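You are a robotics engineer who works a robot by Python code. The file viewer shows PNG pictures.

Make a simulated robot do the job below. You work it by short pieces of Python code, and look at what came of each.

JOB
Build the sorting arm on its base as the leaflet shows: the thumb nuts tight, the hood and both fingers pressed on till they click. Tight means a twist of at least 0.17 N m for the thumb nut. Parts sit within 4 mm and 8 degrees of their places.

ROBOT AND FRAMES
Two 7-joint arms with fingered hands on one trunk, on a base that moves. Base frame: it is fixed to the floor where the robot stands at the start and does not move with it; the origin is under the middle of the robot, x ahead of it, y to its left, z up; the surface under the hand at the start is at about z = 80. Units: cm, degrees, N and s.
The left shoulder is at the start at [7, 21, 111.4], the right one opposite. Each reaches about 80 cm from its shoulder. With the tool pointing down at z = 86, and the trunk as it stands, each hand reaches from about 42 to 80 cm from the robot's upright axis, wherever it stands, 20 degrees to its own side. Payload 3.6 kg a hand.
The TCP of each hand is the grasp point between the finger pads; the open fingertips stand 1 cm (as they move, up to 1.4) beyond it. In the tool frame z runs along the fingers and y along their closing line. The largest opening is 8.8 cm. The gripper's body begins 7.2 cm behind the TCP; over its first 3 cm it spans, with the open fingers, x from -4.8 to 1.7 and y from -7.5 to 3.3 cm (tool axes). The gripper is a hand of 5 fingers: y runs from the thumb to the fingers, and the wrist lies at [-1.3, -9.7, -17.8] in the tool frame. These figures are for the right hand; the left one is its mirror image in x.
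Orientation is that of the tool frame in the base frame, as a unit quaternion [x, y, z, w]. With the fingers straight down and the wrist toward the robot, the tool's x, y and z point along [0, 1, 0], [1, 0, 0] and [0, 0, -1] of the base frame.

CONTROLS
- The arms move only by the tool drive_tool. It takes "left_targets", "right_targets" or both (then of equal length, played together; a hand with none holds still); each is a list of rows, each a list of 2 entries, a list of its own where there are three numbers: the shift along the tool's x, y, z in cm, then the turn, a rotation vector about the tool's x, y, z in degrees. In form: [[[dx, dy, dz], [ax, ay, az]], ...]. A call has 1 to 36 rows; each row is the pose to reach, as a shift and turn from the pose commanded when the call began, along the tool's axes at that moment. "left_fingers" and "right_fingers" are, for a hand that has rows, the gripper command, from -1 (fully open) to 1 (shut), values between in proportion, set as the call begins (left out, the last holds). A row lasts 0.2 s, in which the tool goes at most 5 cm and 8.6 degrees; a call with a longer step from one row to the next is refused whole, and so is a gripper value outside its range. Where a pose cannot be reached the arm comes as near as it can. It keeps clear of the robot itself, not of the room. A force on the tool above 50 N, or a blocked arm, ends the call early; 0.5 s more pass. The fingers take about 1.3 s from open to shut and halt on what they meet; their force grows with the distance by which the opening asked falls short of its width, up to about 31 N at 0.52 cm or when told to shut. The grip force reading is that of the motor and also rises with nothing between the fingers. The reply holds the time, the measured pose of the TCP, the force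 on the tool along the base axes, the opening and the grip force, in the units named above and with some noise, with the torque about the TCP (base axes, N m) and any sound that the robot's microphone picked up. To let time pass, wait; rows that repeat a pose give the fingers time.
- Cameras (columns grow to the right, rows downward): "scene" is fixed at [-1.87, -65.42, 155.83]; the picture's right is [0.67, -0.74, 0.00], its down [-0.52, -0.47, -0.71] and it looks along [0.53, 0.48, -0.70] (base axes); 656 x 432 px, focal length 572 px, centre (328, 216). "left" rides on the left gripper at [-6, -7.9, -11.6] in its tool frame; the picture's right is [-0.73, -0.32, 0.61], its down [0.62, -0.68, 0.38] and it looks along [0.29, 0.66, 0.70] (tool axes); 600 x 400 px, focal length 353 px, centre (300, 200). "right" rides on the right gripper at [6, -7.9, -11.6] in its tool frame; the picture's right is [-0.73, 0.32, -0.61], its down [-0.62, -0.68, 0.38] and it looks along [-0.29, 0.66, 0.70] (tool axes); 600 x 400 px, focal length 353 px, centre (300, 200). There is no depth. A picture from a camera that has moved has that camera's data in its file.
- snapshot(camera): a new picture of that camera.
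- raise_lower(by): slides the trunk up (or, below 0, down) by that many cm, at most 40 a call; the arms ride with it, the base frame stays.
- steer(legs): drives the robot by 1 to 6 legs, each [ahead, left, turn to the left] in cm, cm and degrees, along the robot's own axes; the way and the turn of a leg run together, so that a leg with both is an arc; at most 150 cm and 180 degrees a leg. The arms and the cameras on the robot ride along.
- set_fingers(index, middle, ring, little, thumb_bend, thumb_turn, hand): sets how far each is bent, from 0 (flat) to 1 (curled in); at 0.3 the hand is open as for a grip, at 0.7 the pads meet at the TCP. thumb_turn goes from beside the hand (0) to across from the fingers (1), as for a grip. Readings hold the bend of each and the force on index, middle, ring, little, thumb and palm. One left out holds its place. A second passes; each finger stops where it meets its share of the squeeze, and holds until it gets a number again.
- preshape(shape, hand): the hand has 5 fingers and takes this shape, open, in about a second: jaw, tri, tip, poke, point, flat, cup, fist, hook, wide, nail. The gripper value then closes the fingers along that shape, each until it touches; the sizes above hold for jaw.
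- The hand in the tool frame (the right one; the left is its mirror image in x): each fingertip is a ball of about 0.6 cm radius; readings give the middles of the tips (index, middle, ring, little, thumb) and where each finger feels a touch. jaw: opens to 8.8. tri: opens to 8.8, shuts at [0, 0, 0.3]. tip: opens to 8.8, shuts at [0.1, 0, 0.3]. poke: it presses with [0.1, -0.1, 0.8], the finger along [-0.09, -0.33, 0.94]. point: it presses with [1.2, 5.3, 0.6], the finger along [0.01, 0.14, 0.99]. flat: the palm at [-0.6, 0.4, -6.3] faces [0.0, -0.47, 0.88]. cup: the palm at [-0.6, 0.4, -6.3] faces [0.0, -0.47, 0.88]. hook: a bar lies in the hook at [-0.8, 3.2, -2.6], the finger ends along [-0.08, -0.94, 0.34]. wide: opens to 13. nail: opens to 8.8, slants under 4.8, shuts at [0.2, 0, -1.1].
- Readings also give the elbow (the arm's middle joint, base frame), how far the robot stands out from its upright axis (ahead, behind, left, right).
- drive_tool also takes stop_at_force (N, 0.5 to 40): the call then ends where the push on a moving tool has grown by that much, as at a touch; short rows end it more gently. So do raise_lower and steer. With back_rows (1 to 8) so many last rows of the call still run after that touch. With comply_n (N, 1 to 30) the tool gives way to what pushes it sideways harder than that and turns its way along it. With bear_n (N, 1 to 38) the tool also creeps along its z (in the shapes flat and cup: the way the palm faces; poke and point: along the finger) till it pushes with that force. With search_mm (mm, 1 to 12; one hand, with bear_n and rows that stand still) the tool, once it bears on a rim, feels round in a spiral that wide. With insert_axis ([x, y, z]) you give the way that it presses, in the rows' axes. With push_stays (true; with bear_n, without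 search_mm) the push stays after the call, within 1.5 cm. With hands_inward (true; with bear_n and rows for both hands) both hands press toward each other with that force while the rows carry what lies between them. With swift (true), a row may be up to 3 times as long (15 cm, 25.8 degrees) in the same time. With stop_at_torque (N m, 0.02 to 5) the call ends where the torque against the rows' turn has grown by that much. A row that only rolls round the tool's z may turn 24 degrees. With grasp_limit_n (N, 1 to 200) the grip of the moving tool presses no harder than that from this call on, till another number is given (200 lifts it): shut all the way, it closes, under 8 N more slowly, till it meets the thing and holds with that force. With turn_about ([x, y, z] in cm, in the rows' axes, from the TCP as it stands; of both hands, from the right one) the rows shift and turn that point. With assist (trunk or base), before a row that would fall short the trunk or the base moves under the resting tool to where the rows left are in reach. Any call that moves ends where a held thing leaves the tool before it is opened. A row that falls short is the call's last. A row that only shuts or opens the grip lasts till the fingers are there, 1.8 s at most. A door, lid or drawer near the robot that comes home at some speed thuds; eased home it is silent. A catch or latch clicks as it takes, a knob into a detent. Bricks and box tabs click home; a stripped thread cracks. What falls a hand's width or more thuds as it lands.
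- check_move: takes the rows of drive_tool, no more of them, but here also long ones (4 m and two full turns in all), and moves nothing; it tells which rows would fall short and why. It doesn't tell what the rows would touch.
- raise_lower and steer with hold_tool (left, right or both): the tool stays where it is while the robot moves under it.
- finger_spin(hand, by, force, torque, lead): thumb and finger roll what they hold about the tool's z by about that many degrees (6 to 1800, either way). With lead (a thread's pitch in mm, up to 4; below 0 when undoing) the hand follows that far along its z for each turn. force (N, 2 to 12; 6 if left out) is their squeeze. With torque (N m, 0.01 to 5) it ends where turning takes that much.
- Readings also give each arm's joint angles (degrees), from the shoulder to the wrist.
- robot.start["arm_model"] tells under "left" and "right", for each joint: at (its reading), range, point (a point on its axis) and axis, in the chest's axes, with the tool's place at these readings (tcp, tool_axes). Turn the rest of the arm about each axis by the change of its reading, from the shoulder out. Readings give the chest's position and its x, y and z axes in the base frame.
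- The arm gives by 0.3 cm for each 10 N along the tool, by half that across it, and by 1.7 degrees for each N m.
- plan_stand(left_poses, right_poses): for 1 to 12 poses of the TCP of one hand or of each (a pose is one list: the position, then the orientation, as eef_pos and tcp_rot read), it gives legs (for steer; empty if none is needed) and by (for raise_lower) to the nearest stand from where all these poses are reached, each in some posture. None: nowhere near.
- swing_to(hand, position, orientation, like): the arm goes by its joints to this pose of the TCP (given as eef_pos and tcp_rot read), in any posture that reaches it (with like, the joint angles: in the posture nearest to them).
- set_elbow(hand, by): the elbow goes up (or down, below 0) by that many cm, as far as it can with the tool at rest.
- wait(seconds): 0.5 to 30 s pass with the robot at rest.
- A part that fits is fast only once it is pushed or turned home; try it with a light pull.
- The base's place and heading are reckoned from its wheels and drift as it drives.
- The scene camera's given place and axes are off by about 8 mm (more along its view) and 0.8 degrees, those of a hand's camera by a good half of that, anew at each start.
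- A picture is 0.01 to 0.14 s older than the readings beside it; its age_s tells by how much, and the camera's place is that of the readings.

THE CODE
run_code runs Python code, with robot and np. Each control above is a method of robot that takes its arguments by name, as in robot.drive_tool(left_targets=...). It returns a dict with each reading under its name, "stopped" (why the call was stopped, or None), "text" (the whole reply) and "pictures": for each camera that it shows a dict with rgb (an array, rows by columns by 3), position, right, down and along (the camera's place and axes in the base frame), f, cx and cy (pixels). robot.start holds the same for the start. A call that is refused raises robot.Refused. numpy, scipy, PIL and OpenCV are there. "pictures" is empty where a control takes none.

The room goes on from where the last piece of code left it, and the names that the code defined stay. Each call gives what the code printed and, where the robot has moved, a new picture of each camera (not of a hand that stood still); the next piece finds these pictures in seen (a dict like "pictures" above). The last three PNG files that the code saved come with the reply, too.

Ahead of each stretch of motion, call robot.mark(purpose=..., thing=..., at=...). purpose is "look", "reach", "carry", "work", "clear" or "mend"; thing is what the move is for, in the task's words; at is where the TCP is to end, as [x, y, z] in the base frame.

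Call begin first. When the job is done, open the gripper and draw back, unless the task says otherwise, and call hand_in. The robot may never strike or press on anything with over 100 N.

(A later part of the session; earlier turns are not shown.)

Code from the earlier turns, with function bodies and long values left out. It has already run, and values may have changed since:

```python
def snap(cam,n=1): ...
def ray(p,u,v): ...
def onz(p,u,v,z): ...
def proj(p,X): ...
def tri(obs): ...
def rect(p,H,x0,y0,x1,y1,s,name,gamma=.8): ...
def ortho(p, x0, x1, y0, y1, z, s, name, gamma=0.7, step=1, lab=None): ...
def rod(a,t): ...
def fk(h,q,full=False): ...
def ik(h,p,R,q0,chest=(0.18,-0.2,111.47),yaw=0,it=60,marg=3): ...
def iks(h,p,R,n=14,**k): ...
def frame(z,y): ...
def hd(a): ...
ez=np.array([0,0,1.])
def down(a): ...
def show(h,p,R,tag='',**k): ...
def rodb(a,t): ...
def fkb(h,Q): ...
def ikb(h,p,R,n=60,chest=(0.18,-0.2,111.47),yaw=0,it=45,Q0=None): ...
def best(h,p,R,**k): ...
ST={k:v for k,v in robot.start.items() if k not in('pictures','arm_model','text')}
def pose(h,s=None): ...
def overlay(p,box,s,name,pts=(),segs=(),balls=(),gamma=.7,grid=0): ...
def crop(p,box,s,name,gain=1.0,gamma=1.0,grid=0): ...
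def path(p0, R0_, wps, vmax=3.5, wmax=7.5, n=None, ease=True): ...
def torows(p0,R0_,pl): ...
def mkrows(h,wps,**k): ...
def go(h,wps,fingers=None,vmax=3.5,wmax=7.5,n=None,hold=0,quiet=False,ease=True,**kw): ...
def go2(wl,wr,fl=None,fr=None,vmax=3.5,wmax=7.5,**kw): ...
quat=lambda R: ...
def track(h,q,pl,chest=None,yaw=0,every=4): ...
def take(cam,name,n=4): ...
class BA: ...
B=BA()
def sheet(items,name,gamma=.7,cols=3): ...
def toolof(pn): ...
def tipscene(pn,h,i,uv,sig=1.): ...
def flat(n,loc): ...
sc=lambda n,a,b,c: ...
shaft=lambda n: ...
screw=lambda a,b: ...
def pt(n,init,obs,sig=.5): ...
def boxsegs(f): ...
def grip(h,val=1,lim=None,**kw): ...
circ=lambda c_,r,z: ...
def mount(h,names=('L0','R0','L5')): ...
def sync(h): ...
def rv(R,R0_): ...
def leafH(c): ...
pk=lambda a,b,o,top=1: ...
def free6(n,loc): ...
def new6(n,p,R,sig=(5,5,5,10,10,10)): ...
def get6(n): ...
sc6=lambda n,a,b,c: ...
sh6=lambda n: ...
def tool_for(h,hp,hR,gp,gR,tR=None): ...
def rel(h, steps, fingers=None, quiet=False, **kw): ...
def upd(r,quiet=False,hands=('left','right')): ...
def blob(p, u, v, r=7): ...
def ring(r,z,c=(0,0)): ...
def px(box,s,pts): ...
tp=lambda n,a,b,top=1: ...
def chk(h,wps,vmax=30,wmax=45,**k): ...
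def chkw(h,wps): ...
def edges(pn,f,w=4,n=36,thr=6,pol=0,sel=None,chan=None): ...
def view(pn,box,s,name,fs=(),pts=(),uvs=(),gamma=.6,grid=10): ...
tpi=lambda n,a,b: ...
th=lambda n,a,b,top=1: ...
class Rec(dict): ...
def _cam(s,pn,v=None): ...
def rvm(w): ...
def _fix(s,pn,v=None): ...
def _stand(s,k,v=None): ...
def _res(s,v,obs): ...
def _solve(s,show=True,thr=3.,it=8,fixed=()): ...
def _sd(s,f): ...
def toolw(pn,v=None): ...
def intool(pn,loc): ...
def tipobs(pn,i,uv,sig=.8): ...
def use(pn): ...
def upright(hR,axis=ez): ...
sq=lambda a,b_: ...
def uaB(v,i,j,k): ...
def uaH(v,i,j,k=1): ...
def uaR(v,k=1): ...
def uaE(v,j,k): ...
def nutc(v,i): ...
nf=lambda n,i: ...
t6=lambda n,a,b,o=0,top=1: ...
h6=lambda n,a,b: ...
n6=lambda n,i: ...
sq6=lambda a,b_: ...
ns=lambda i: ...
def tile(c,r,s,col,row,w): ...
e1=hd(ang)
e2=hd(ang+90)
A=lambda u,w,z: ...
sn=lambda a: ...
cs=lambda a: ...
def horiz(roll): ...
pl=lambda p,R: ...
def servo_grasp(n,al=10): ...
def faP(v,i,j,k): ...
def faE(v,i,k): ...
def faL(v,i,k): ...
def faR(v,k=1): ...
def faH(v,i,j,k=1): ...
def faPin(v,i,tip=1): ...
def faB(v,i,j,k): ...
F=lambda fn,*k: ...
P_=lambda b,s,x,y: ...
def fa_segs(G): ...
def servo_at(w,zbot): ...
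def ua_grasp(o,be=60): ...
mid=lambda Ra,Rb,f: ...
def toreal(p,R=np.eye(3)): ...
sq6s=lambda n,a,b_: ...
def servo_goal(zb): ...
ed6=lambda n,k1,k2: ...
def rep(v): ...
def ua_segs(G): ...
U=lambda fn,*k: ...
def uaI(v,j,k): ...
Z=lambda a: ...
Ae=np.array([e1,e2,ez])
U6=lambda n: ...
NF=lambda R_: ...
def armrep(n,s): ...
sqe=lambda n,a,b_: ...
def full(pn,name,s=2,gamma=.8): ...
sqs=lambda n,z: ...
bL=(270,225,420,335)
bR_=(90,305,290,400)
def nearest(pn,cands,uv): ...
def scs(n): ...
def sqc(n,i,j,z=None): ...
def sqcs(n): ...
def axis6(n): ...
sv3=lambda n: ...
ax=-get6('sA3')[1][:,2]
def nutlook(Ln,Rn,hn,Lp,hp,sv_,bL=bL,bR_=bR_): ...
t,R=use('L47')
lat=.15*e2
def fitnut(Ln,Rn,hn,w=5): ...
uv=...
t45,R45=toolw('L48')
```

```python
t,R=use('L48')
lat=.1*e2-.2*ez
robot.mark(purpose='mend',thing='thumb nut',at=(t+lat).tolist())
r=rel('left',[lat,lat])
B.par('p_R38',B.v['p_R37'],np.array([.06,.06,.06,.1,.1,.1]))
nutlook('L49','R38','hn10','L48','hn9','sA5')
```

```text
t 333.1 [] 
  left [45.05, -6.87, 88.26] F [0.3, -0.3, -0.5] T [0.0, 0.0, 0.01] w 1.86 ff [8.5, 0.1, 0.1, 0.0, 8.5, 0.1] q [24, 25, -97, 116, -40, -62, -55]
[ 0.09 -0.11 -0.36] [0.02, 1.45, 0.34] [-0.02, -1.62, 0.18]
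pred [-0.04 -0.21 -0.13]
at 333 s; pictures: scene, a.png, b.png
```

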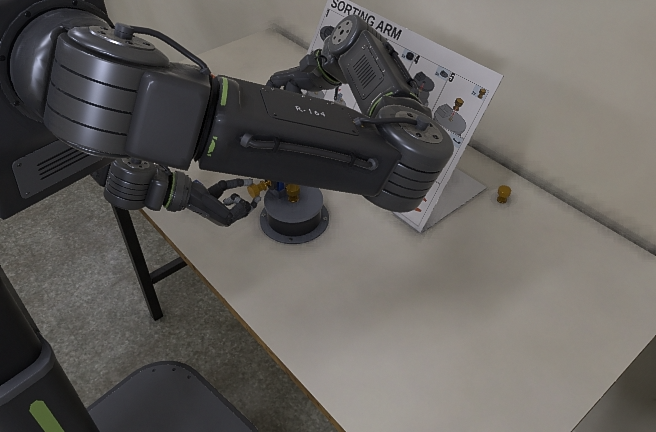

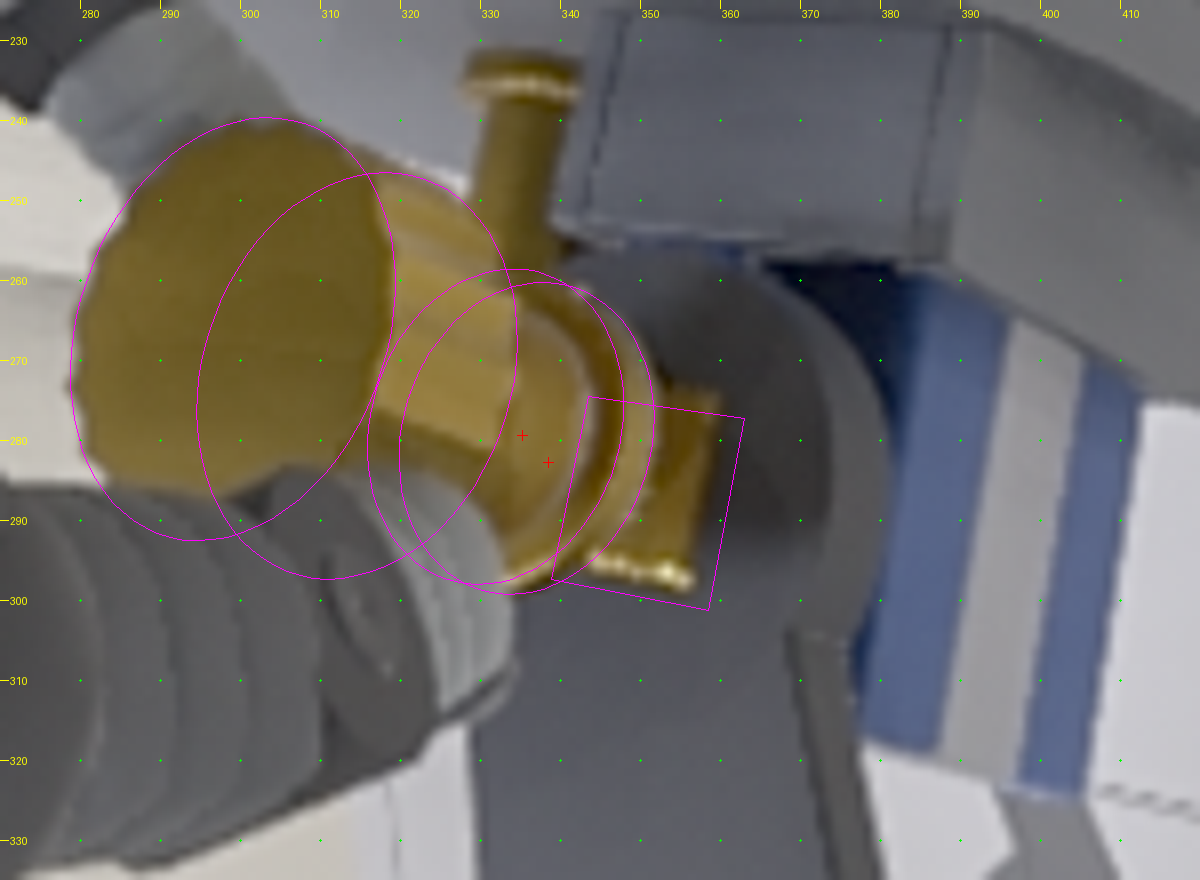

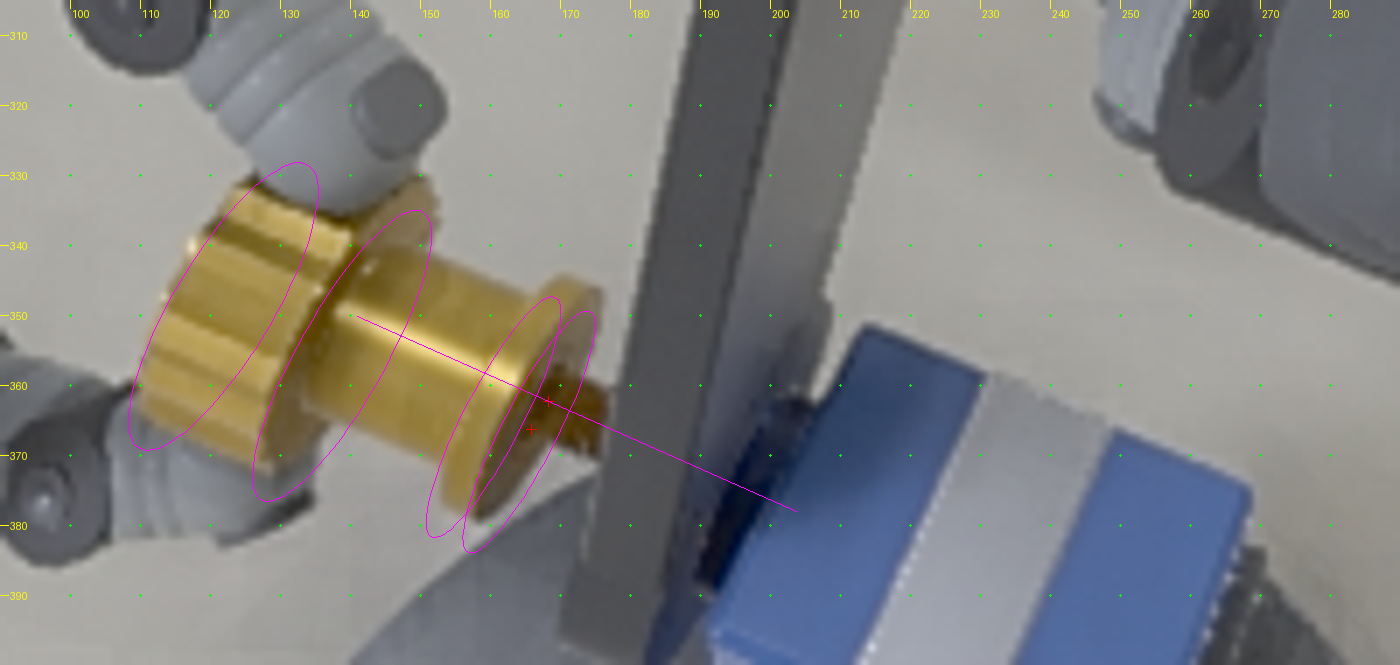

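```python
t,R=pose('left')
robot.mark(purpose='carry',thing='thumb nut',at=(t+.8*ax).tolist())
r=rel('left',[d*ax for d in np.arange(.12,1.2,.12)],stop_at_force=3)
B.par('p_R39',B.v['p_R37'],np.array([.06,.06,.06,.1,.1,.1]))
nutlook('L50','R39','hn11','L49','hn10','sA5')
```

```text
t 335.6 ["stopped in row 10 (left hand): the force on the tool changed by as much as was asked; the commanded pose now lies on the row's line, as far along as the tool got"] 
  left [45.8, -7.0, 88.34] F [-1.2, 0.0, 0.4] T [-0.03, -0.02, 0.03] w 1.75 ff [7.9, 0.0, 0.0, 0.1, 8.6, 0.1] q [25, 25, -96, 115, -39, -61, -55]
[0.82 0.28 0.11] [0.02, 1.45, 0.34] [-0.1, -1.55, 0.29]
pred [ 0.78  0.08 -0.02]
at 336 s; pictures: scene, left, a.png, b.png
```

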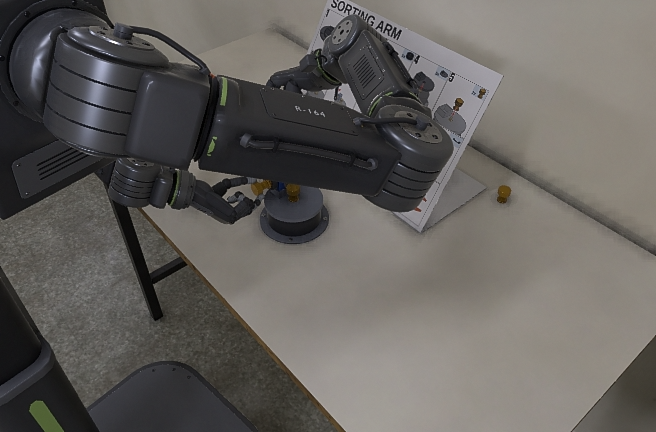

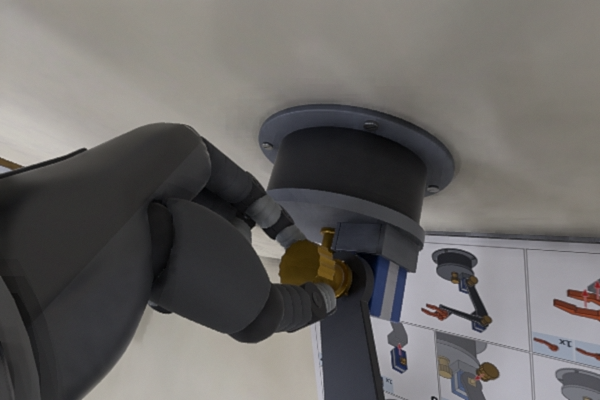

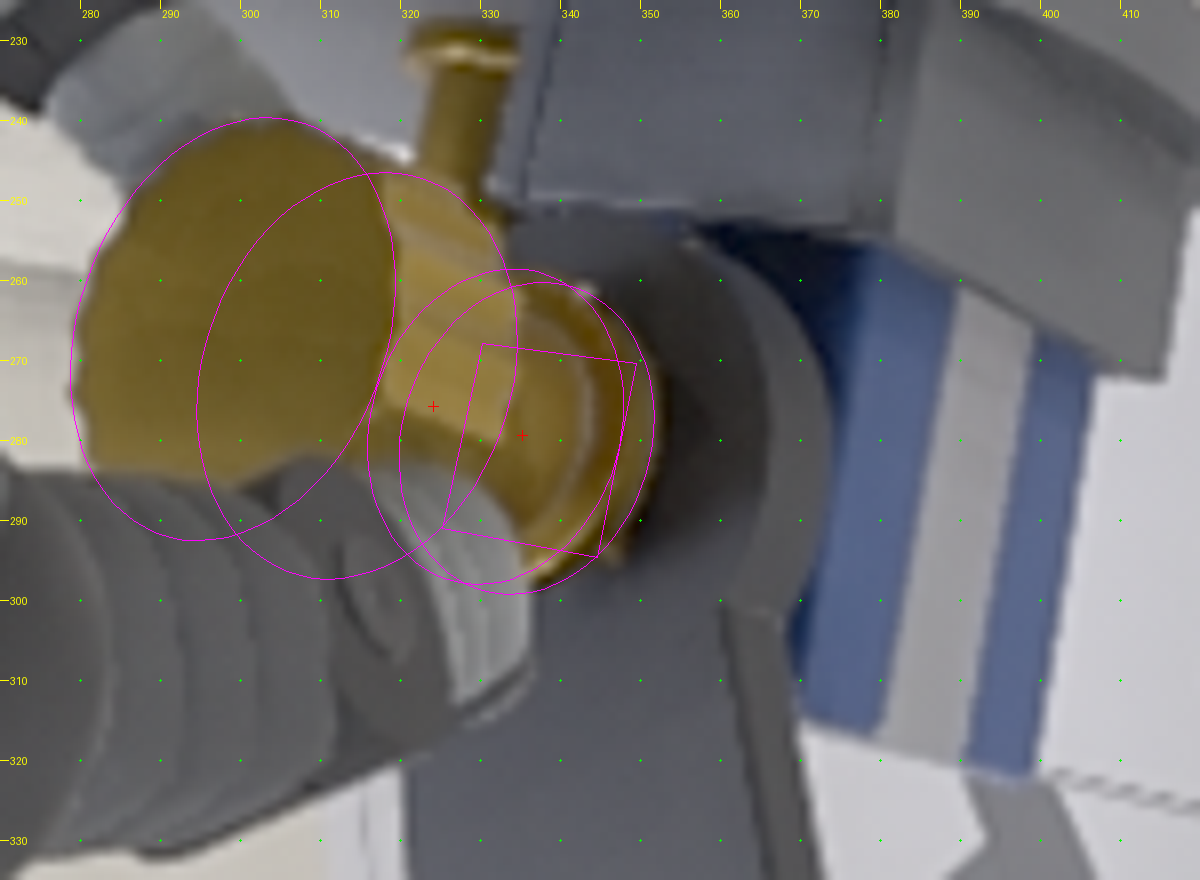

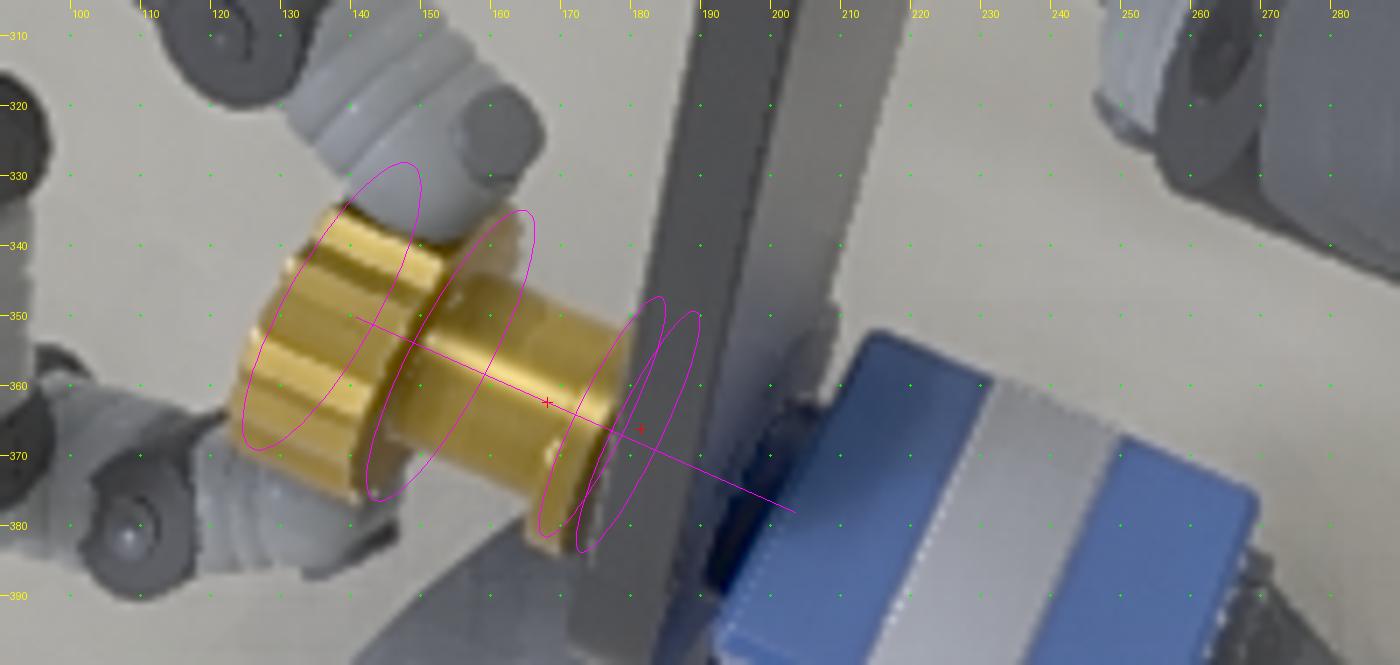

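```python
t,R=pose('left')
robot.mark(purpose='work',thing='thumb nut',at=(t+.45*ax).tolist())
r=upd(robot.finger_spin(hand='left',by=360,force=7,lead=1.5,torque=0.06),hands=('left','right'))
take('left','L51');take('right','R40')
view('L51',bL,8,'a.png');view('R40',bR_,7,'b.png',fs=[n6('hn11',i) for i in range(4)])
```

```text
t 360.0 ['fingers rolled: 359.0', 'strokes: 12'] 
  left [45.76, -7.03, 88.3] F [0.4, -0.2, 0.4] T [0.01, -0.01, -0.01] w 2.45 ff [0.0, 0.0, 0.0, 0.0, 0.0, 0.0] q [25, 25, -96, 115, -38, -61, -55]
  right [52.8, -4.74, 97.71] F [0.0, 0.3, -1.2] T [0.0, -0.02, 0.0] w 2.37 ff [7.5, 8.7, 0.0, 0.0, 16.3, 0.1] q [60, 37, -74, 95, 109, -69, -26]
at 360 s; pictures: scene, left, a.png, b.png
```

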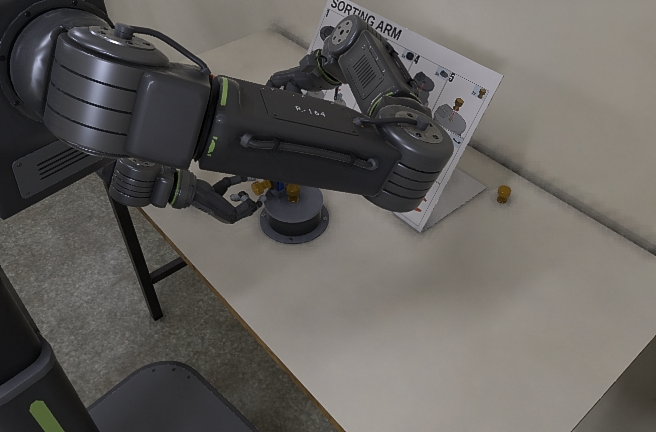

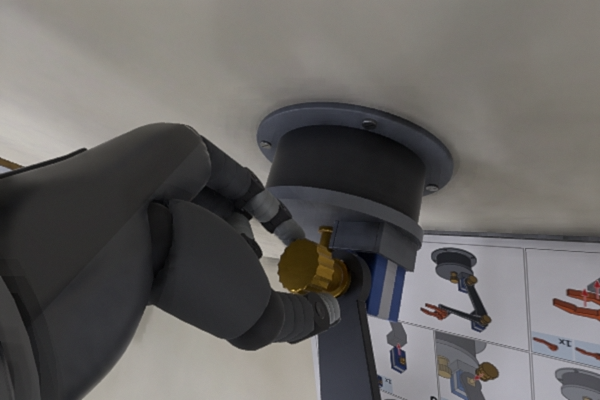

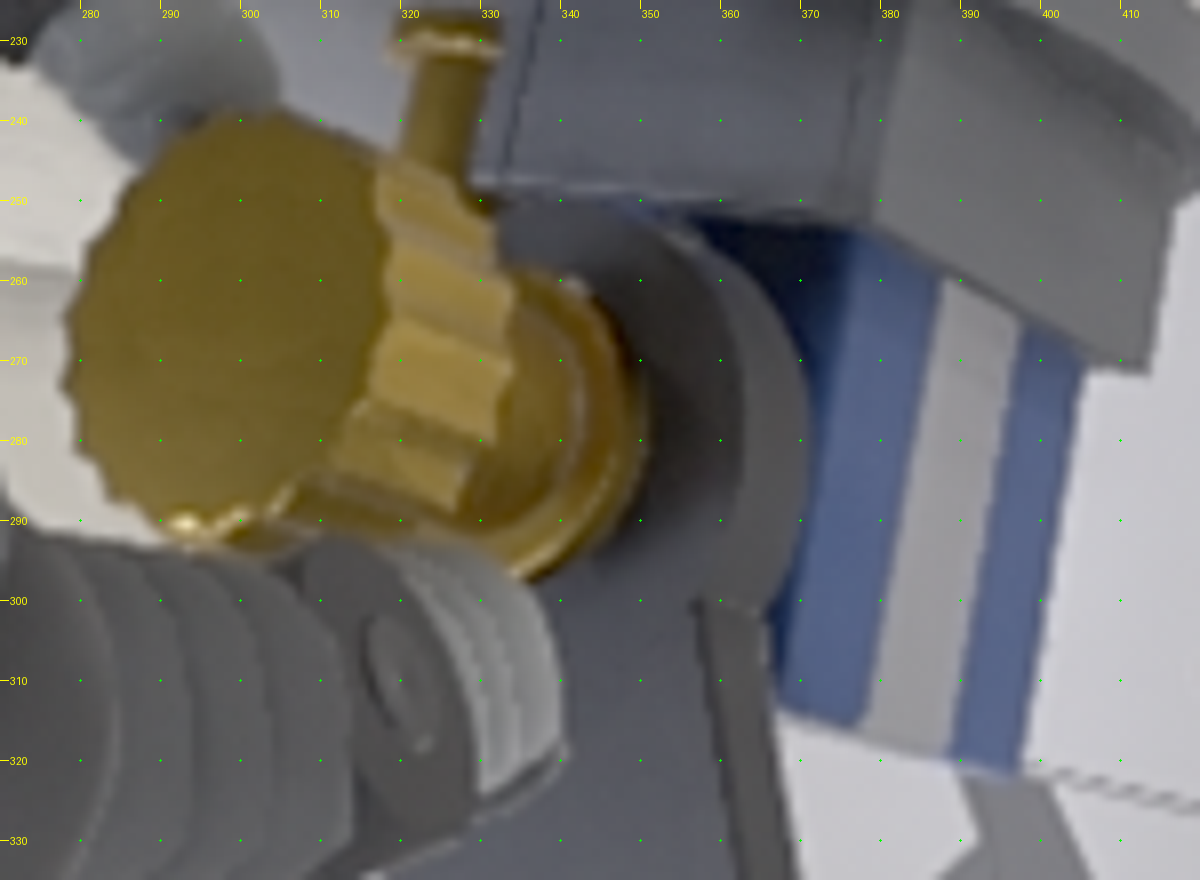

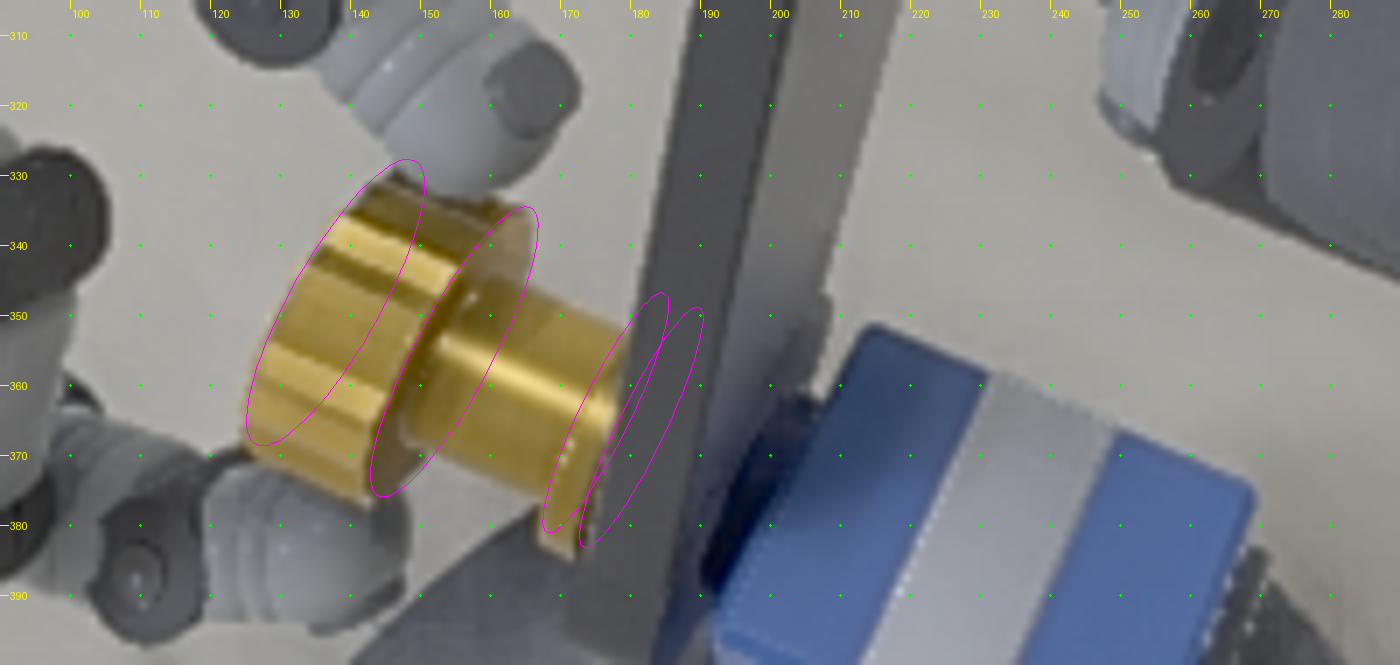

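```python
r=upd(robot.finger_spin(hand='left',by=900,force=7,lead=1.5,torque=0.06),hands=('left','right'))
take('left','L52');take('right','R41')
view('L52',bL,8,'a.png');view('R41',bR_,7,'b.png',fs=[n6('hn11',i) for i in range(4)])
```

```text
t 398.3 ['fingers rolled: 670.0', 'strokes: 18', 'stopped: the twist at the wrist rose to the torque asked for'] 
  left [46.12, -7.02, 88.36] F [0.1, 0.19, 0.01] T [0.01, -0.02, 0.01] w 2.11 ff [0.0, 0.0, 0.0, 0.0, 0.0, 0.0] q [26, 24, -96, 115, -38, -61, -55]
  right [52.8, -4.72, 97.74] F [-0.32, 0.0, -1.02] T [0.03, 0.05, 0.02] w 2.3 ff [7.5, 8.5, 0.1, 0.0, 15.5, 0.0] q [60, 37, -74, 95, 109, -69, -26]
at 398 s; pictures: scene, a.png, b.png
```

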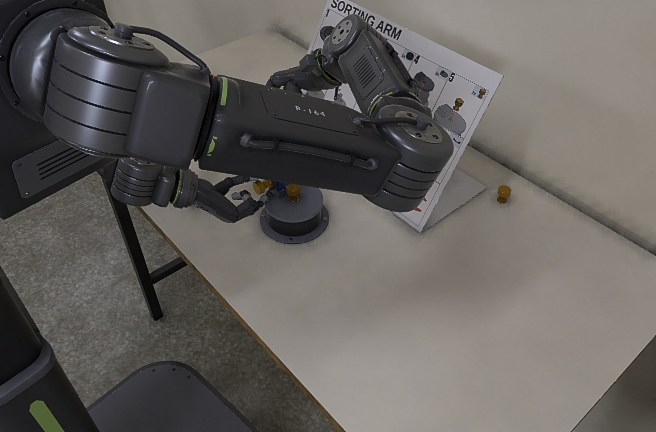

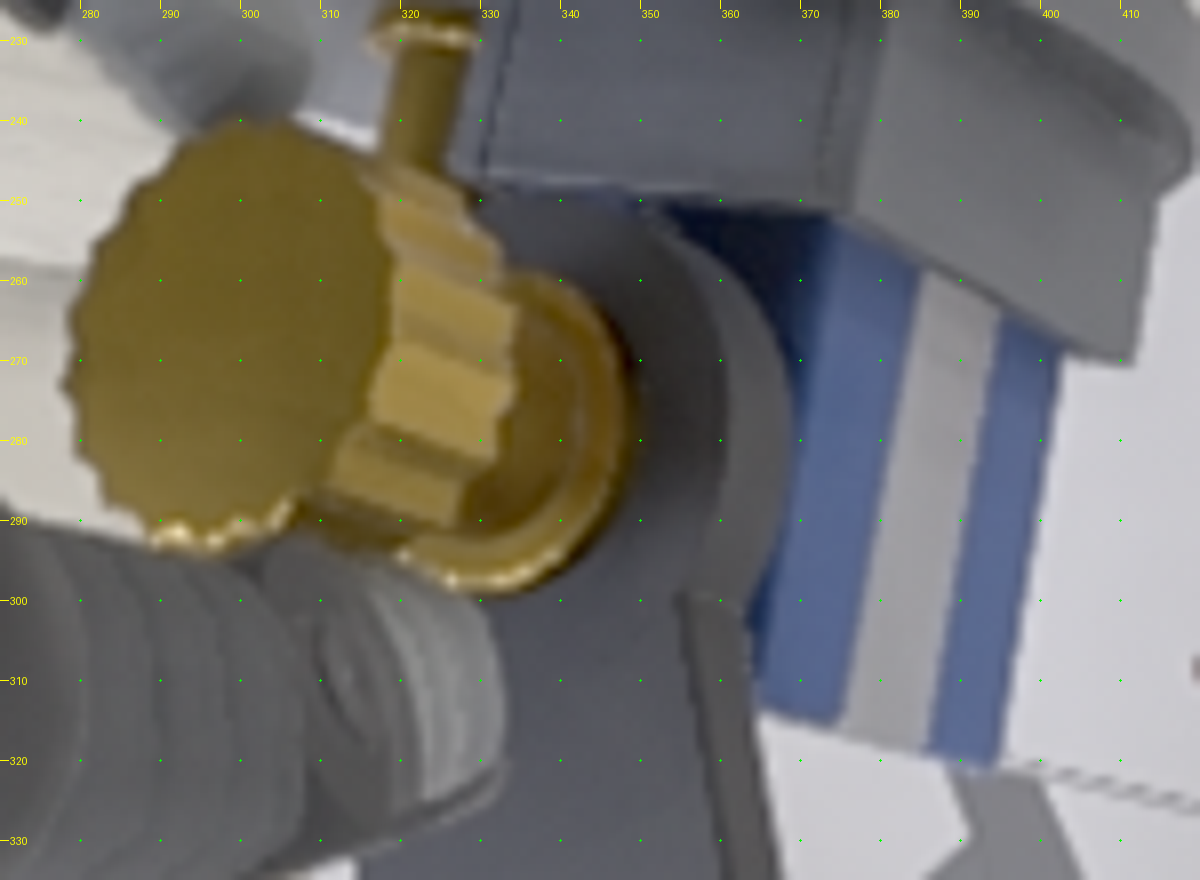

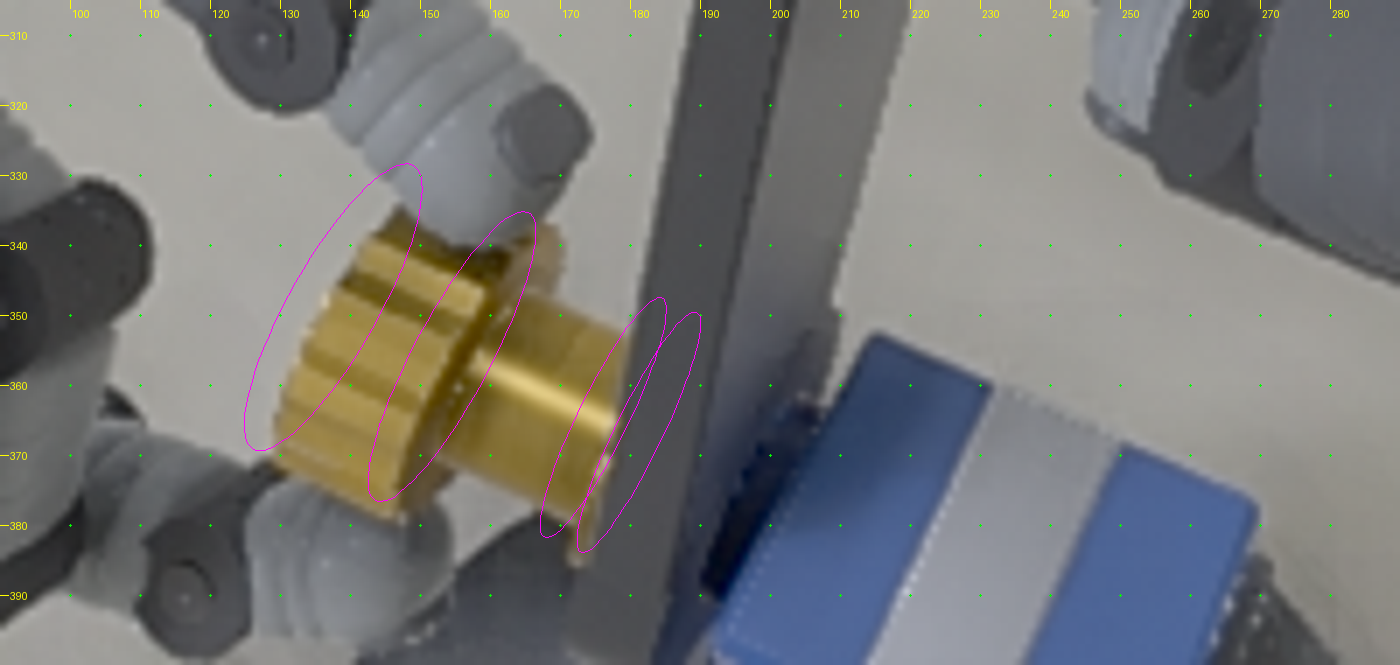

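```python
robot.mark(purpose='work',thing='thumb nut',at=ST['left_eef_pos'])
grip('left',1,lim=200)
rows=[[[0,0,0],[0,0,2.5*(i+1)]] for i in range(16)]
print(robot.check_move(left_targets=rows)['text'].split('\n')[0])
t0,R0_=pose('left')
r=upd(robot.drive_tool(left_targets=rows,stop_at_torque=0.2))
print('turned',Ae@rv(pose('left')[1],R0_),'torque',Ae@np.array(r['left_torque']),Ae@np.array(r['right_torque']))
take('left','L53');take('right','R42')
view('L53',bL,8,'a.png');view('R42',bR_,7,'b.png',fs=[n6('hn11',i) for i in range(4)])
```

```text
t 399.4 [] 
  left [46.16, -7.02, 88.41] F [0.13, -0.22, 0.36] T [-0.01, 0.02, 0.02] w 1.43 ff [27.4, 0.0, 0.1, 0.1, 30.0, 0.0] q [26, 24, -96, 115, -38, -61, -55]
  tips [[0.03, 1.36, 0.46], [0.77, -0.27, -4.28], [2.05, -0.55, -4.97], [3.02, -0.71, -5.38], [-0.07, -1.44, 0.26]] gf 30.9 {'left_touch': [[0.04, 1.17, 0.43], None, None, None, [0.01, -1.2, 0.25]]}
every row is in reach
t 404.7 ['stopped in row 11 (left hand): the torque grew by the amount asked; the commanded pose is now the measured one'] 
  left [46.31, -7.1, 88.43] F [2.2, 2.6, 3.2] T [-0.21, 0.04, 0.0] w 1.49 ff [26.8, 0.0, 0.0, 0.1, 30.2, 0.1] q [20, 18, -91, 113, -33, -76, -84]
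  right [52.75, -4.75, 97.74] F [-2.2, -0.8, 0.3] T [-0.03, 0.02, 0.0] w 2.32 ff [6.8, 8.0, 0.1, 0.1, 15.9, 0.1] q [60, 37, -74, 95, 109, -69, -26]
turned [24.49 -1.7   0.15] torque [-0.21  0.01  0.  ] [-0.03  0.02  0.  ]
at 405 s; pictures: scene, left, a.png, b.png
```

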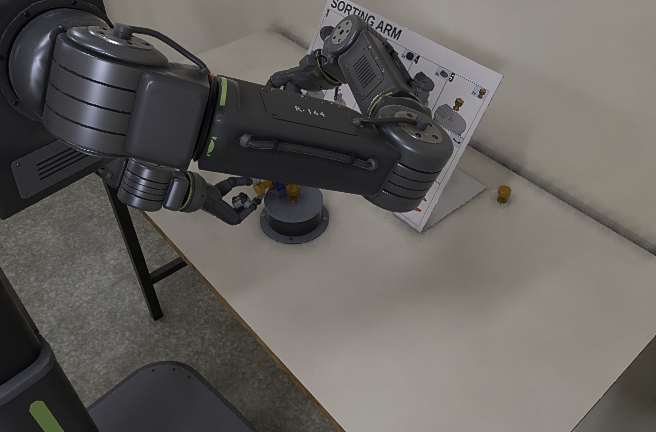

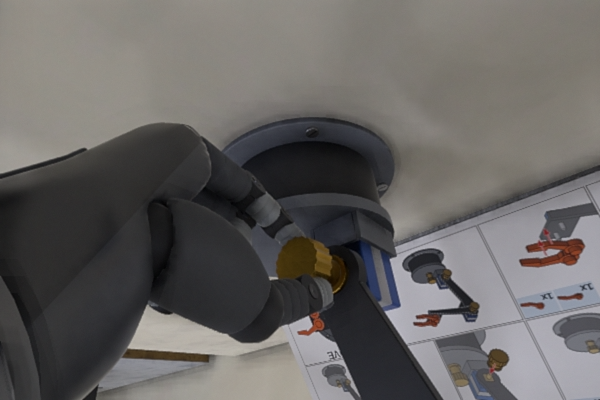

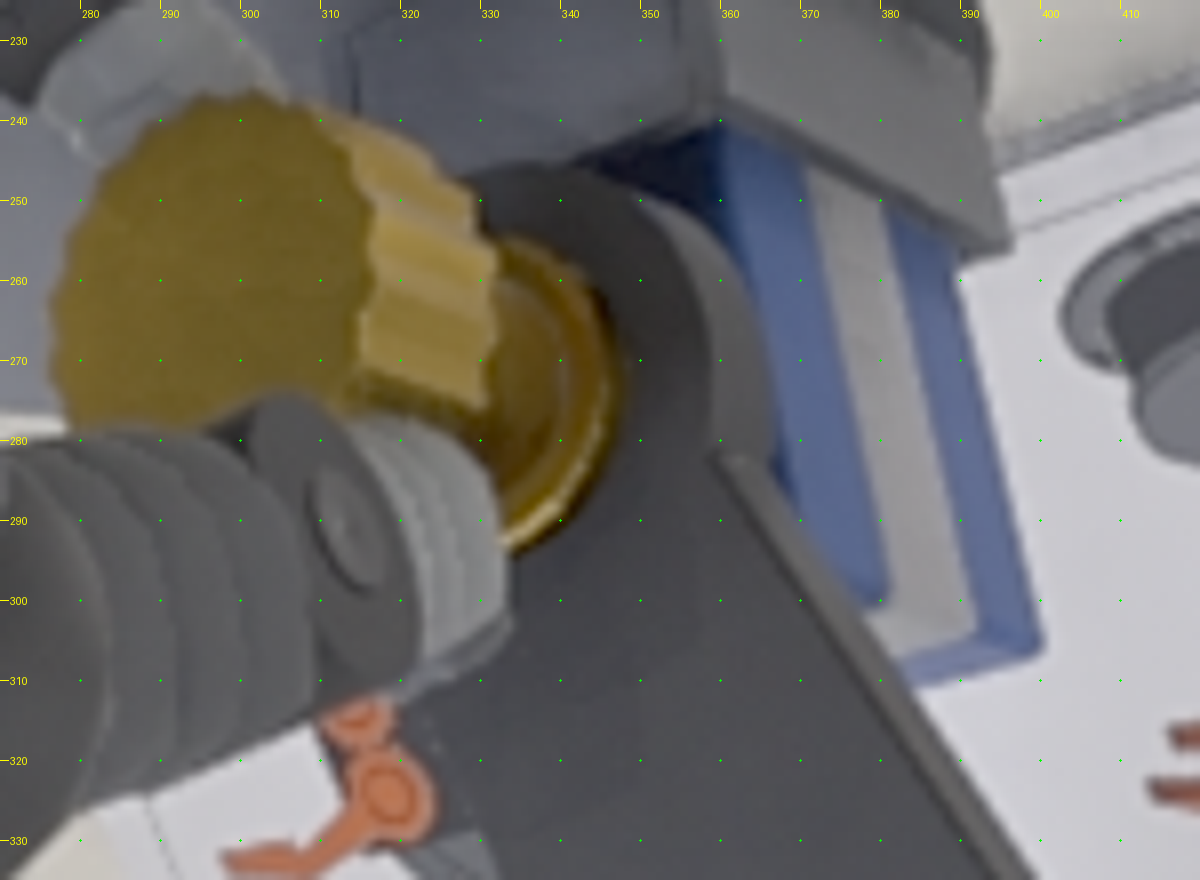

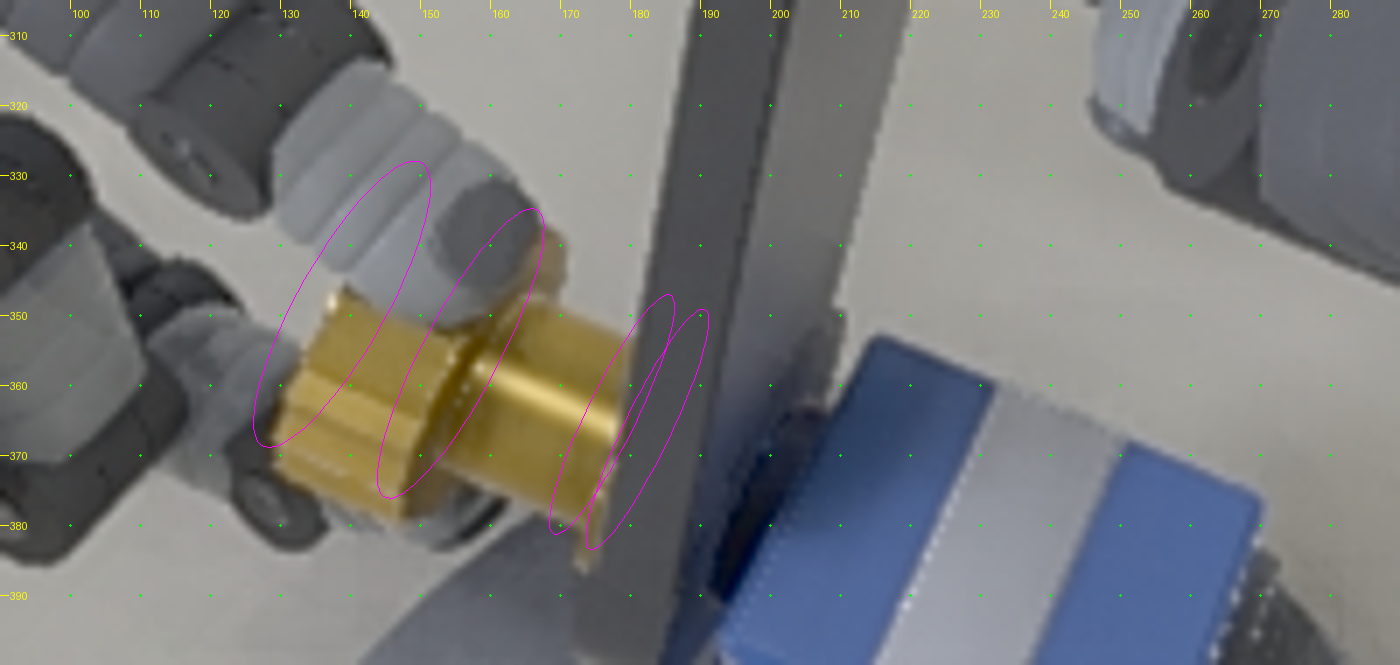

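```python
print(ST['chest'] if 'chest' in ST else [k for k in ST if 'chest' in k]);print({k:v for k,v in ST.items() if not k.startswith(('left','right'))})
pB,RB=servo_grasp('sB');print(pB,RB)
n2=np.array([B.v['n2'][0],B.v['n2'][1],80.08+2.55])
for dz in (8,15):
  print('dz',dz)
  for X in (24,27,30,33):
    print(X,[ (Y,best('left',pB,RB,chest=(X+.18,Y,111.4+dz)),best('left',pB+[0,0,10],RB,chest=(X+.18,Y,111.4+dz)),[best('right',n2,down(h),chest=(X+.18,Y,111.4+dz)) for h in(0,30,60)]) for Y in(0,5,10)])
```

```text
['chest position', 'chest axes']
{'stopped': 'stopped in row 11 (left hand): the torque grew by the amount asked; the commanded pose is now the measured one', 'time': 404.7, 'trunk travel left (down, up)': [-79.9, 14.1], 'robot x, y, heading': [11.9, -0.19, -0.6], 'stands out': [55.4, 26.7, 32.7, 44.7], 'chest position': [11.91, -0.17, 126.33], 'chest axes': [[0.9999, -0.0105, -0.0016], [0.0105, 0.9999, 0.0003], [0.0016, -0.0004, 1.0]], 'stopped in row 3 (left hand)': "the force on the tool changed by as much as was asked; the commanded pose now lies on the row's line, as far along as the tool got", 'stopped in row 6 (left hand)': "the force on the tool changed by as much as was asked; the commanded pose now lies on the row's line, as far along as the tool got", 'the left tool went since the first touch': [-0.05, -0.06, 0.02], 'heard': 'snap', 'stopped in row 12 (left hand)': "the force on the tool changed by as much as was asked; the commanded pose now lies on the row's line, as far along as the tool got", 'stopped in row 8 (right hand)': "the force on the tool changed by as much as was asked; the commanded pose now lies on the row's line, as far along as the tool got", 'stopped in row 12 (right hand)': "the force on the tool changed by as much as was asked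; the commanded pose now lies on the row's line, as far along as the tool got", 'fingers rolled': 670.0, 'strokes': 18, 'stopped in row 10 (right hand)': 'the torque grew by the amount asked; the commanded pose is now the measured one', 'stopped in row 7 (left hand)': "the force on the tool changed by as much as was asked; the commanded pose now lies on the row's line, as far along as the tool got", 'stopped in row 13 (left hand)': "the force on the tool changed by as much as was asked; the commanded pose now lies on the row's line, as far along as the tool got", 'stopped in row 9 (left hand)': "the force on the tool changed by as much as was asked; the commanded pose now lies on the row's line, as far along as the tool got", 'stopped in row 10 (left hand)': "the force on the tool changed by as much as was asked; the commanded pose now lies on the row's line, as far along as the tool got", 'stopped in row 11 (left hand)': 'the torque grew by the amount asked; the commanded pose is now the measured one'}
[89.33 21.   83.06] [[ 0.97 -0.19 -0.17]
 [-0.18 -0.98  0.03]
 [-0.17  0.   -0.98]]
dz 8
24 [(0, '  -', '  -', [' 46', ' 50', ' 32']), (5, '  -', '  -', [' 51', ' 44', ' 21']), (10, '  -', '  -', [' 46', ' 42', '  -'])]
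27 [(0, '  -', '  -', [' 44', ' 51', ' 35']), (5, '  -', '  -', [' 50', ' 49', ' 28']), (10, '  -', '  -', [' 50', ' 44', ' 16'])]
30 [(0, '  -', '  -', [' 44', ' 53', ' 39']), (5, '  -', '  -', [' 50', ' 49', ' 32']), (10, '  -', '  2', [' 55', ' 47', ' 23'])]
33 [(0, '  2', '  2', [' 38', ' 48', ' 41']), (5, '  6', '  6', [' 44', ' 53', ' 34']), (10, '  9', '  9', [' 52', ' 46', ' 26'])]
dz 15
24 [(0, '  -', '  -', [' 54', ' 53', ' 29']), (5, '  -', '  -', [' 45', ' 48', '  -']), (10, '  -', '  -', [' 55', ' 29', '  -'])]
27 [(0, '  -', '  -', [' 54', ' 56', ' 37']), (5, '  -', '  -', [' 54', ' 50', ' 25']), (10, '  -', '  -', [' 53', ' 46', '  -'])]
30 [(0, '  -', '  -', [' 52', ' 54', ' 41']), (5, '  -', '  -', [' 57', ' 51', ' 32']), (10, '  -', '  -', [' 56', ' 49', ' 18'])]
33 [(0, '  -', '  3', [' 48', ' 53', ' 44']), (5, '  -', '  7', [' 55', ' 52', ' 37']), (10, '  -', ' 10', [' 63', ' 54', ' 27'])]
at 405 s; pictures: none, as the robot has not moved
```

```python
for al in (0,5):
  pB,RB=servo_grasp('sB',al)
  for dz in (10,15):
    print('al',al,'dz',dz)
    for X in (27,29,31):
        print('  ',X,[ (Y,best('left',pB,RB,chest=(X+.18,Y,111.4+dz)),best('left',pB+[0,0,10],RB,chest=(X+.18,Y,111.4+dz))) for Y in(0,5,10)])
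# placing
pk0=A(-.37,6.2,98.45-1.55+3.15)
for al in (0,5,10):
    Rp=frame(cs(al)*e1-sn(al)*ez,-e2)
    for dz in (15,22,28):
        print(al,dz,[(X,[best('left',pk0-1.3*e1+d*ez,Rp,chest=(X+.18,Y,111.4+dz)) for Y in (-5,0,5) for d in(0,)]) for X in (0,6,12,18)])
```

```text
al 0 dz 10
   27 [(0, '  -', '  -'), (5, '  -', '  3'), (10, '  -', '  7')]
   29 [(0, '  -', '  6'), (5, '  4', ' 11'), (10, '  9', ' 14')]
   31 [(0, ' 11', ' 11'), (5, ' 16', ' 15'), (10, ' 19', ' 19')]
al 0 dz 15
   27 [(0, '  -', '  -'), (5, '  -', '  -'), (10, '  -', '  -')]
   29 [(0, '  -', '  6'), (5, '  -', ' 11'), (10, '  -', ' 14')]
   31 [(0, '  -', ' 12'), (5, '  7', ' 17'), (10, ' 12', ' 20')]
al 5 dz 10
   27 [(0, '  -', '  -'), (5, '  -', '  -'), (10, '  -', '  -')]
   29 [(0, '  -', '  -'), (5, '  -', '  2'), (10, '  -', '  5')]
   31 [(0, '  -', '  5'), (5, '  5', '  9'), (10, '  9', ' 12')]
al 5 dz 15
   27 [(0, '  -', '  -'), (5, '  -', '  -'), (10, '  -', '  -')]
   29 [(0, '  -', '  -'), (5, '  -', '  -'), (10, '  -', '  2')]
   31 [(0, '  -', '  5'), (5, '  -', '  9'), (10, '  -', ' 12')]
0 15 [(0, [' 31', ' 34', ' 40']), (6, [' 21', ' 25', ' 30']), (12, [' 14', ' 18', ' 23']), (18, ['  8', ' 13', ' 18'])]
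0 22 [(0, [' 44', ' 47', ' 40']), (6, [' 34', ' 38', ' 43']), (12, [' 27', ' 31', ' 36']), (18, [' 23', ' 26', ' 32'])]
0 28 [(0, [' 53', ' 47', ' 39']), (6, [' 48', ' 49', ' 42']), (12, [' 41', ' 45', ' 44']), (18, [' 36', ' 40', ' 43'])]
5 15 [(0, [' 29', ' 32', ' 37']), (6, [' 19', ' 23', ' 28']), (12, [' 11', ' 15', ' 21']), (18, ['  6', ' 10', ' 16'])]
5 22 [(0, [' 41', ' 44', ' 44']), (6, [' 32', ' 35', ' 40']), (12, [' 24', ' 28', ' 33']), (18, [' 20', ' 23', ' 29'])]
5 28 [(0, [' 54', ' 48', ' 40']), (6, [' 44', ' 48', ' 43']), (12, [' 38', ' 41', ' 41']), (18, [' 33', ' 36', ' 42'])]
10 15 [(0, [' 27', ' 31', ' 36']), (6, [' 17', ' 21', ' 26']), (12, ['  9', ' 13', ' 19']), (18, ['  3', '  8', ' 14'])]
10 22 [(0, [' 38', ' 42', ' 45']), (6, [' 29', ' 33', ' 38']), (12, [' 22', ' 25', ' 31']), (18, [' 17', ' 20', ' 26'])]
10 28 [(0, [' 51', ' 48', ' 41']), (6, [' 41', ' 45', ' 44']), (12, [' 34', ' 38', ' 43']), (18, [' 30', ' 33', ' 38'])]
at 405 s; pictures: none, as the robot has not moved
```

```python
pB,RB=servo_grasp('sB',5)
for yaw in (-12,-20):
  for X in (26,28,30):
    print(yaw,X,[ (Y,best('left',pB,RB,chest=(X,Y,126.4),yaw=yaw),best('left',pB+[0,0,10],RB,chest=(X,Y,126.4),yaw=yaw),[best('right',n2,down(h),chest=(X,Y,126.4),yaw=yaw) for h in(0,20,40)]) for Y in(3,8,12)])
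fR=rod([0,0,1],np.radians(B.v['f'][2]));fP=np.array([B.v['f'][0],B.v['f'][1],80.08])
def fgrasp(al,zf=3.3): 
    Rl=frame([-cs(al),0,-sn(al)],[0,1,0]);return np.array([.3,10.9,zf])-Rl@[0,0,.3],Rl
UFf=np.stack([ez,-e2,e1],1);fG=A(-3.25,6.2,100.2)
for dz in (15,22,28):
  for X in (0,4,8,12):
    c=(X,0,111.4+dz);s=''
    for al in (15,30):
        gp,gR=fgrasp(al);s+=' | al%d pick %s place %s'%(al,best('left',fP+fR@gp,fR@gR,chest=c),best('left',fG+UFf@gp,UFf@gR,chest=c))
    print(dz,X,s,'| nut',[best('right',A(-6.2,6.2,100.2),horiz(r_),chest=c) for r_ in(-45,-20,0,20,45,70)])
```

```text
-12 26 [(3, '  -', '  2', [' 52', ' 51', ' 33']), (8, '  -', '  7', [' 51', ' 37', '  -']), (12, '  -', '  9', [' 40', '  9', '  -'])]
-12 28 [(3, '  -', '  9', [' 52', ' 51', ' 42']), (8, '  -', ' 13', [' 51', ' 47', ' 23']), (12, '  -', ' 15', [' 50', ' 33', '  -'])]
-12 30 [(3, ' 11', ' 14', [' 53', ' 56', ' 47']), (8, ' 16', ' 17', [' 55', ' 51', ' 38']), (12, ' 18', ' 20', [' 54', ' 44', '  -'])]
-20 26 [(3, '  -', '  9', [' 49', ' 36', '  -']), (8, '  4', ' 13', [' 37', '  -', '  -']), (12, '  9', ' 16', [' 10', '  -', '  -'])]
-20 28 [(3, ' 12', ' 13', [' 52', ' 47', ' 23']), (8, ' 17', ' 17', [' 47', ' 31', '  -']), (12, ' 20', ' 20', [' 35', '  -', '  -'])]
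-20 30 [(3, ' 18', ' 16', [' 49', ' 52', ' 38']), (8, ' 22', ' 20', [' 42', ' 43', '  -']), (12, ' 25', ' 23', [' 45', ' 25', '  -'])]
15 0  | al15 pick  40 place  12 | al30 pick  33 place   - | nut [' 14', ' 16', ' 21', ' 27', ' 36', ' 31']
15 4  | al15 pick  36 place  21 | al30 pick  28 place   3 | nut ['  9', ' 11', ' 15', ' 22', ' 31', ' 31']
15 8  | al15 pick  33 place  25 | al30 pick  25 place  15 | nut ['  4', '  6', ' 11', ' 18', ' 27', ' 31']
15 12  | al15 pick  31 place  28 | al30 pick  22 place  22 | nut ['  -', '  3', '  8', ' 15', ' 25', ' 29']
22 0  | al15 pick  57 place   3 | al30 pick  49 place   - | nut [' 25', ' 28', ' 34', ' 41', ' 37', ' 25']
22 4  | al15 pick  54 place  18 | al30 pick  45 place   - | nut [' 20', ' 23', ' 29', ' 37', ' 37', ' 24']
22 8  | al15 pick  51 place  24 | al30 pick  41 place  14 | nut [' 16', ' 19', ' 25', ' 33', ' 34', ' 22']
22 12  | al15 pick  49 place  27 | al30 pick  39 place  21 | nut [' 13', ' 17', ' 23', ' 30', ' 35', ' 19']
28 0  | al15 pick  48 place   - | al30 pick  55 place   - | nut [' 36', ' 40', ' 47', ' 45', ' 30', ' 14']
28 4  | al15 pick  49 place  12 | al30 pick  57 place   - | nut [' 31', ' 36', ' 43', ' 40', ' 30', ' 12']
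28 8  | al15 pick  48 place  20 | al30 pick  58 place   5 | nut [' 28', ' 32', ' 39', ' 44', ' 28', ' 11']
28 12  | al15 pick  47 place  25 | al30 pick  55 place  17 | nut [' 25', ' 29', ' 36', ' 42', ' 25', '  8']
at 405 s; pictures: none, as the robot has not moved
```

```python
r=upd(robot.drive_tool(left_targets=[[[0,0,0],[0,0,1.5]],[[0,0,0],[0,0,3]]]))
print('torque',Ae@np.array(r['left_torque']))
S3_=(29.,6.,-18.)
def back_to_now(p,R,S):
    x,y,h=ST['robot x, y, heading'];Rz=rod([0,0,1],np.radians(h-S[2]))
    return Rz@(np.array(p)-[S[0],S[1],0])+[x,y,0],Rz@R
pB,RB=servo_grasp('sB',5)
pl,Rl_=back_to_now(pB+[-3,1.5,11],RB,S3_);print(pl)
t,R=pose('left');tr,Rr=pose('right')
wl=[(t-4*e1+.5*ez,R),(t-6*e1+5*e2+7*ez,horiz(235)),(np.array([50,16,100.]),mid(horiz(200),Rl_,.4)),(pl,Rl_)]
wr=[(tr-4.5*Rr[:,2],Rr),(np.array([55,-18,104.]),mid(Rr,down(40),.5)),(np.array([55,-35,100.]),down(35))]
chk('left',wl,vmax=7,wmax=15);chk('right',wr,vmax=7,wmax=15)
```

```text
t 405.4 [] 
  left [46.3, -7.13, 88.46] F [1.3, 0.9, 1.9] T [-0.27, 0.07, -0.02] w 1.51 ff [27.2, 0.0, 0.0, 0.0, 30.2, 0.0] q [18, 17, -89, 113, -33, -77, -89]
  right [52.69, -4.93, 97.84] F [-2.8, -1.1, 1.3] T [0.01, 0.01, 0.06] w 2.32 ff [6.6, 7.8, 0.0, 0.0, 16.3, 0.0] q [60, 37, -74, 95, 109, -69, -26]
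torque [-0.28  0.03 -0.02]
[61.65 32.7  94.06]
check left 10 left hand would fall short: row 3, 4, 5, 6, 7, 8, 9, 10 (row 3: joint 4 at its end (1 is at the shoulder); short by 0.3 cm and 1.0 degrees; another posture of the arm reaches the last pose; with assist the robot looks for a place from which the rows are in reach)
check right 5 every row is in reach
at 405 s; pictures: scene
```

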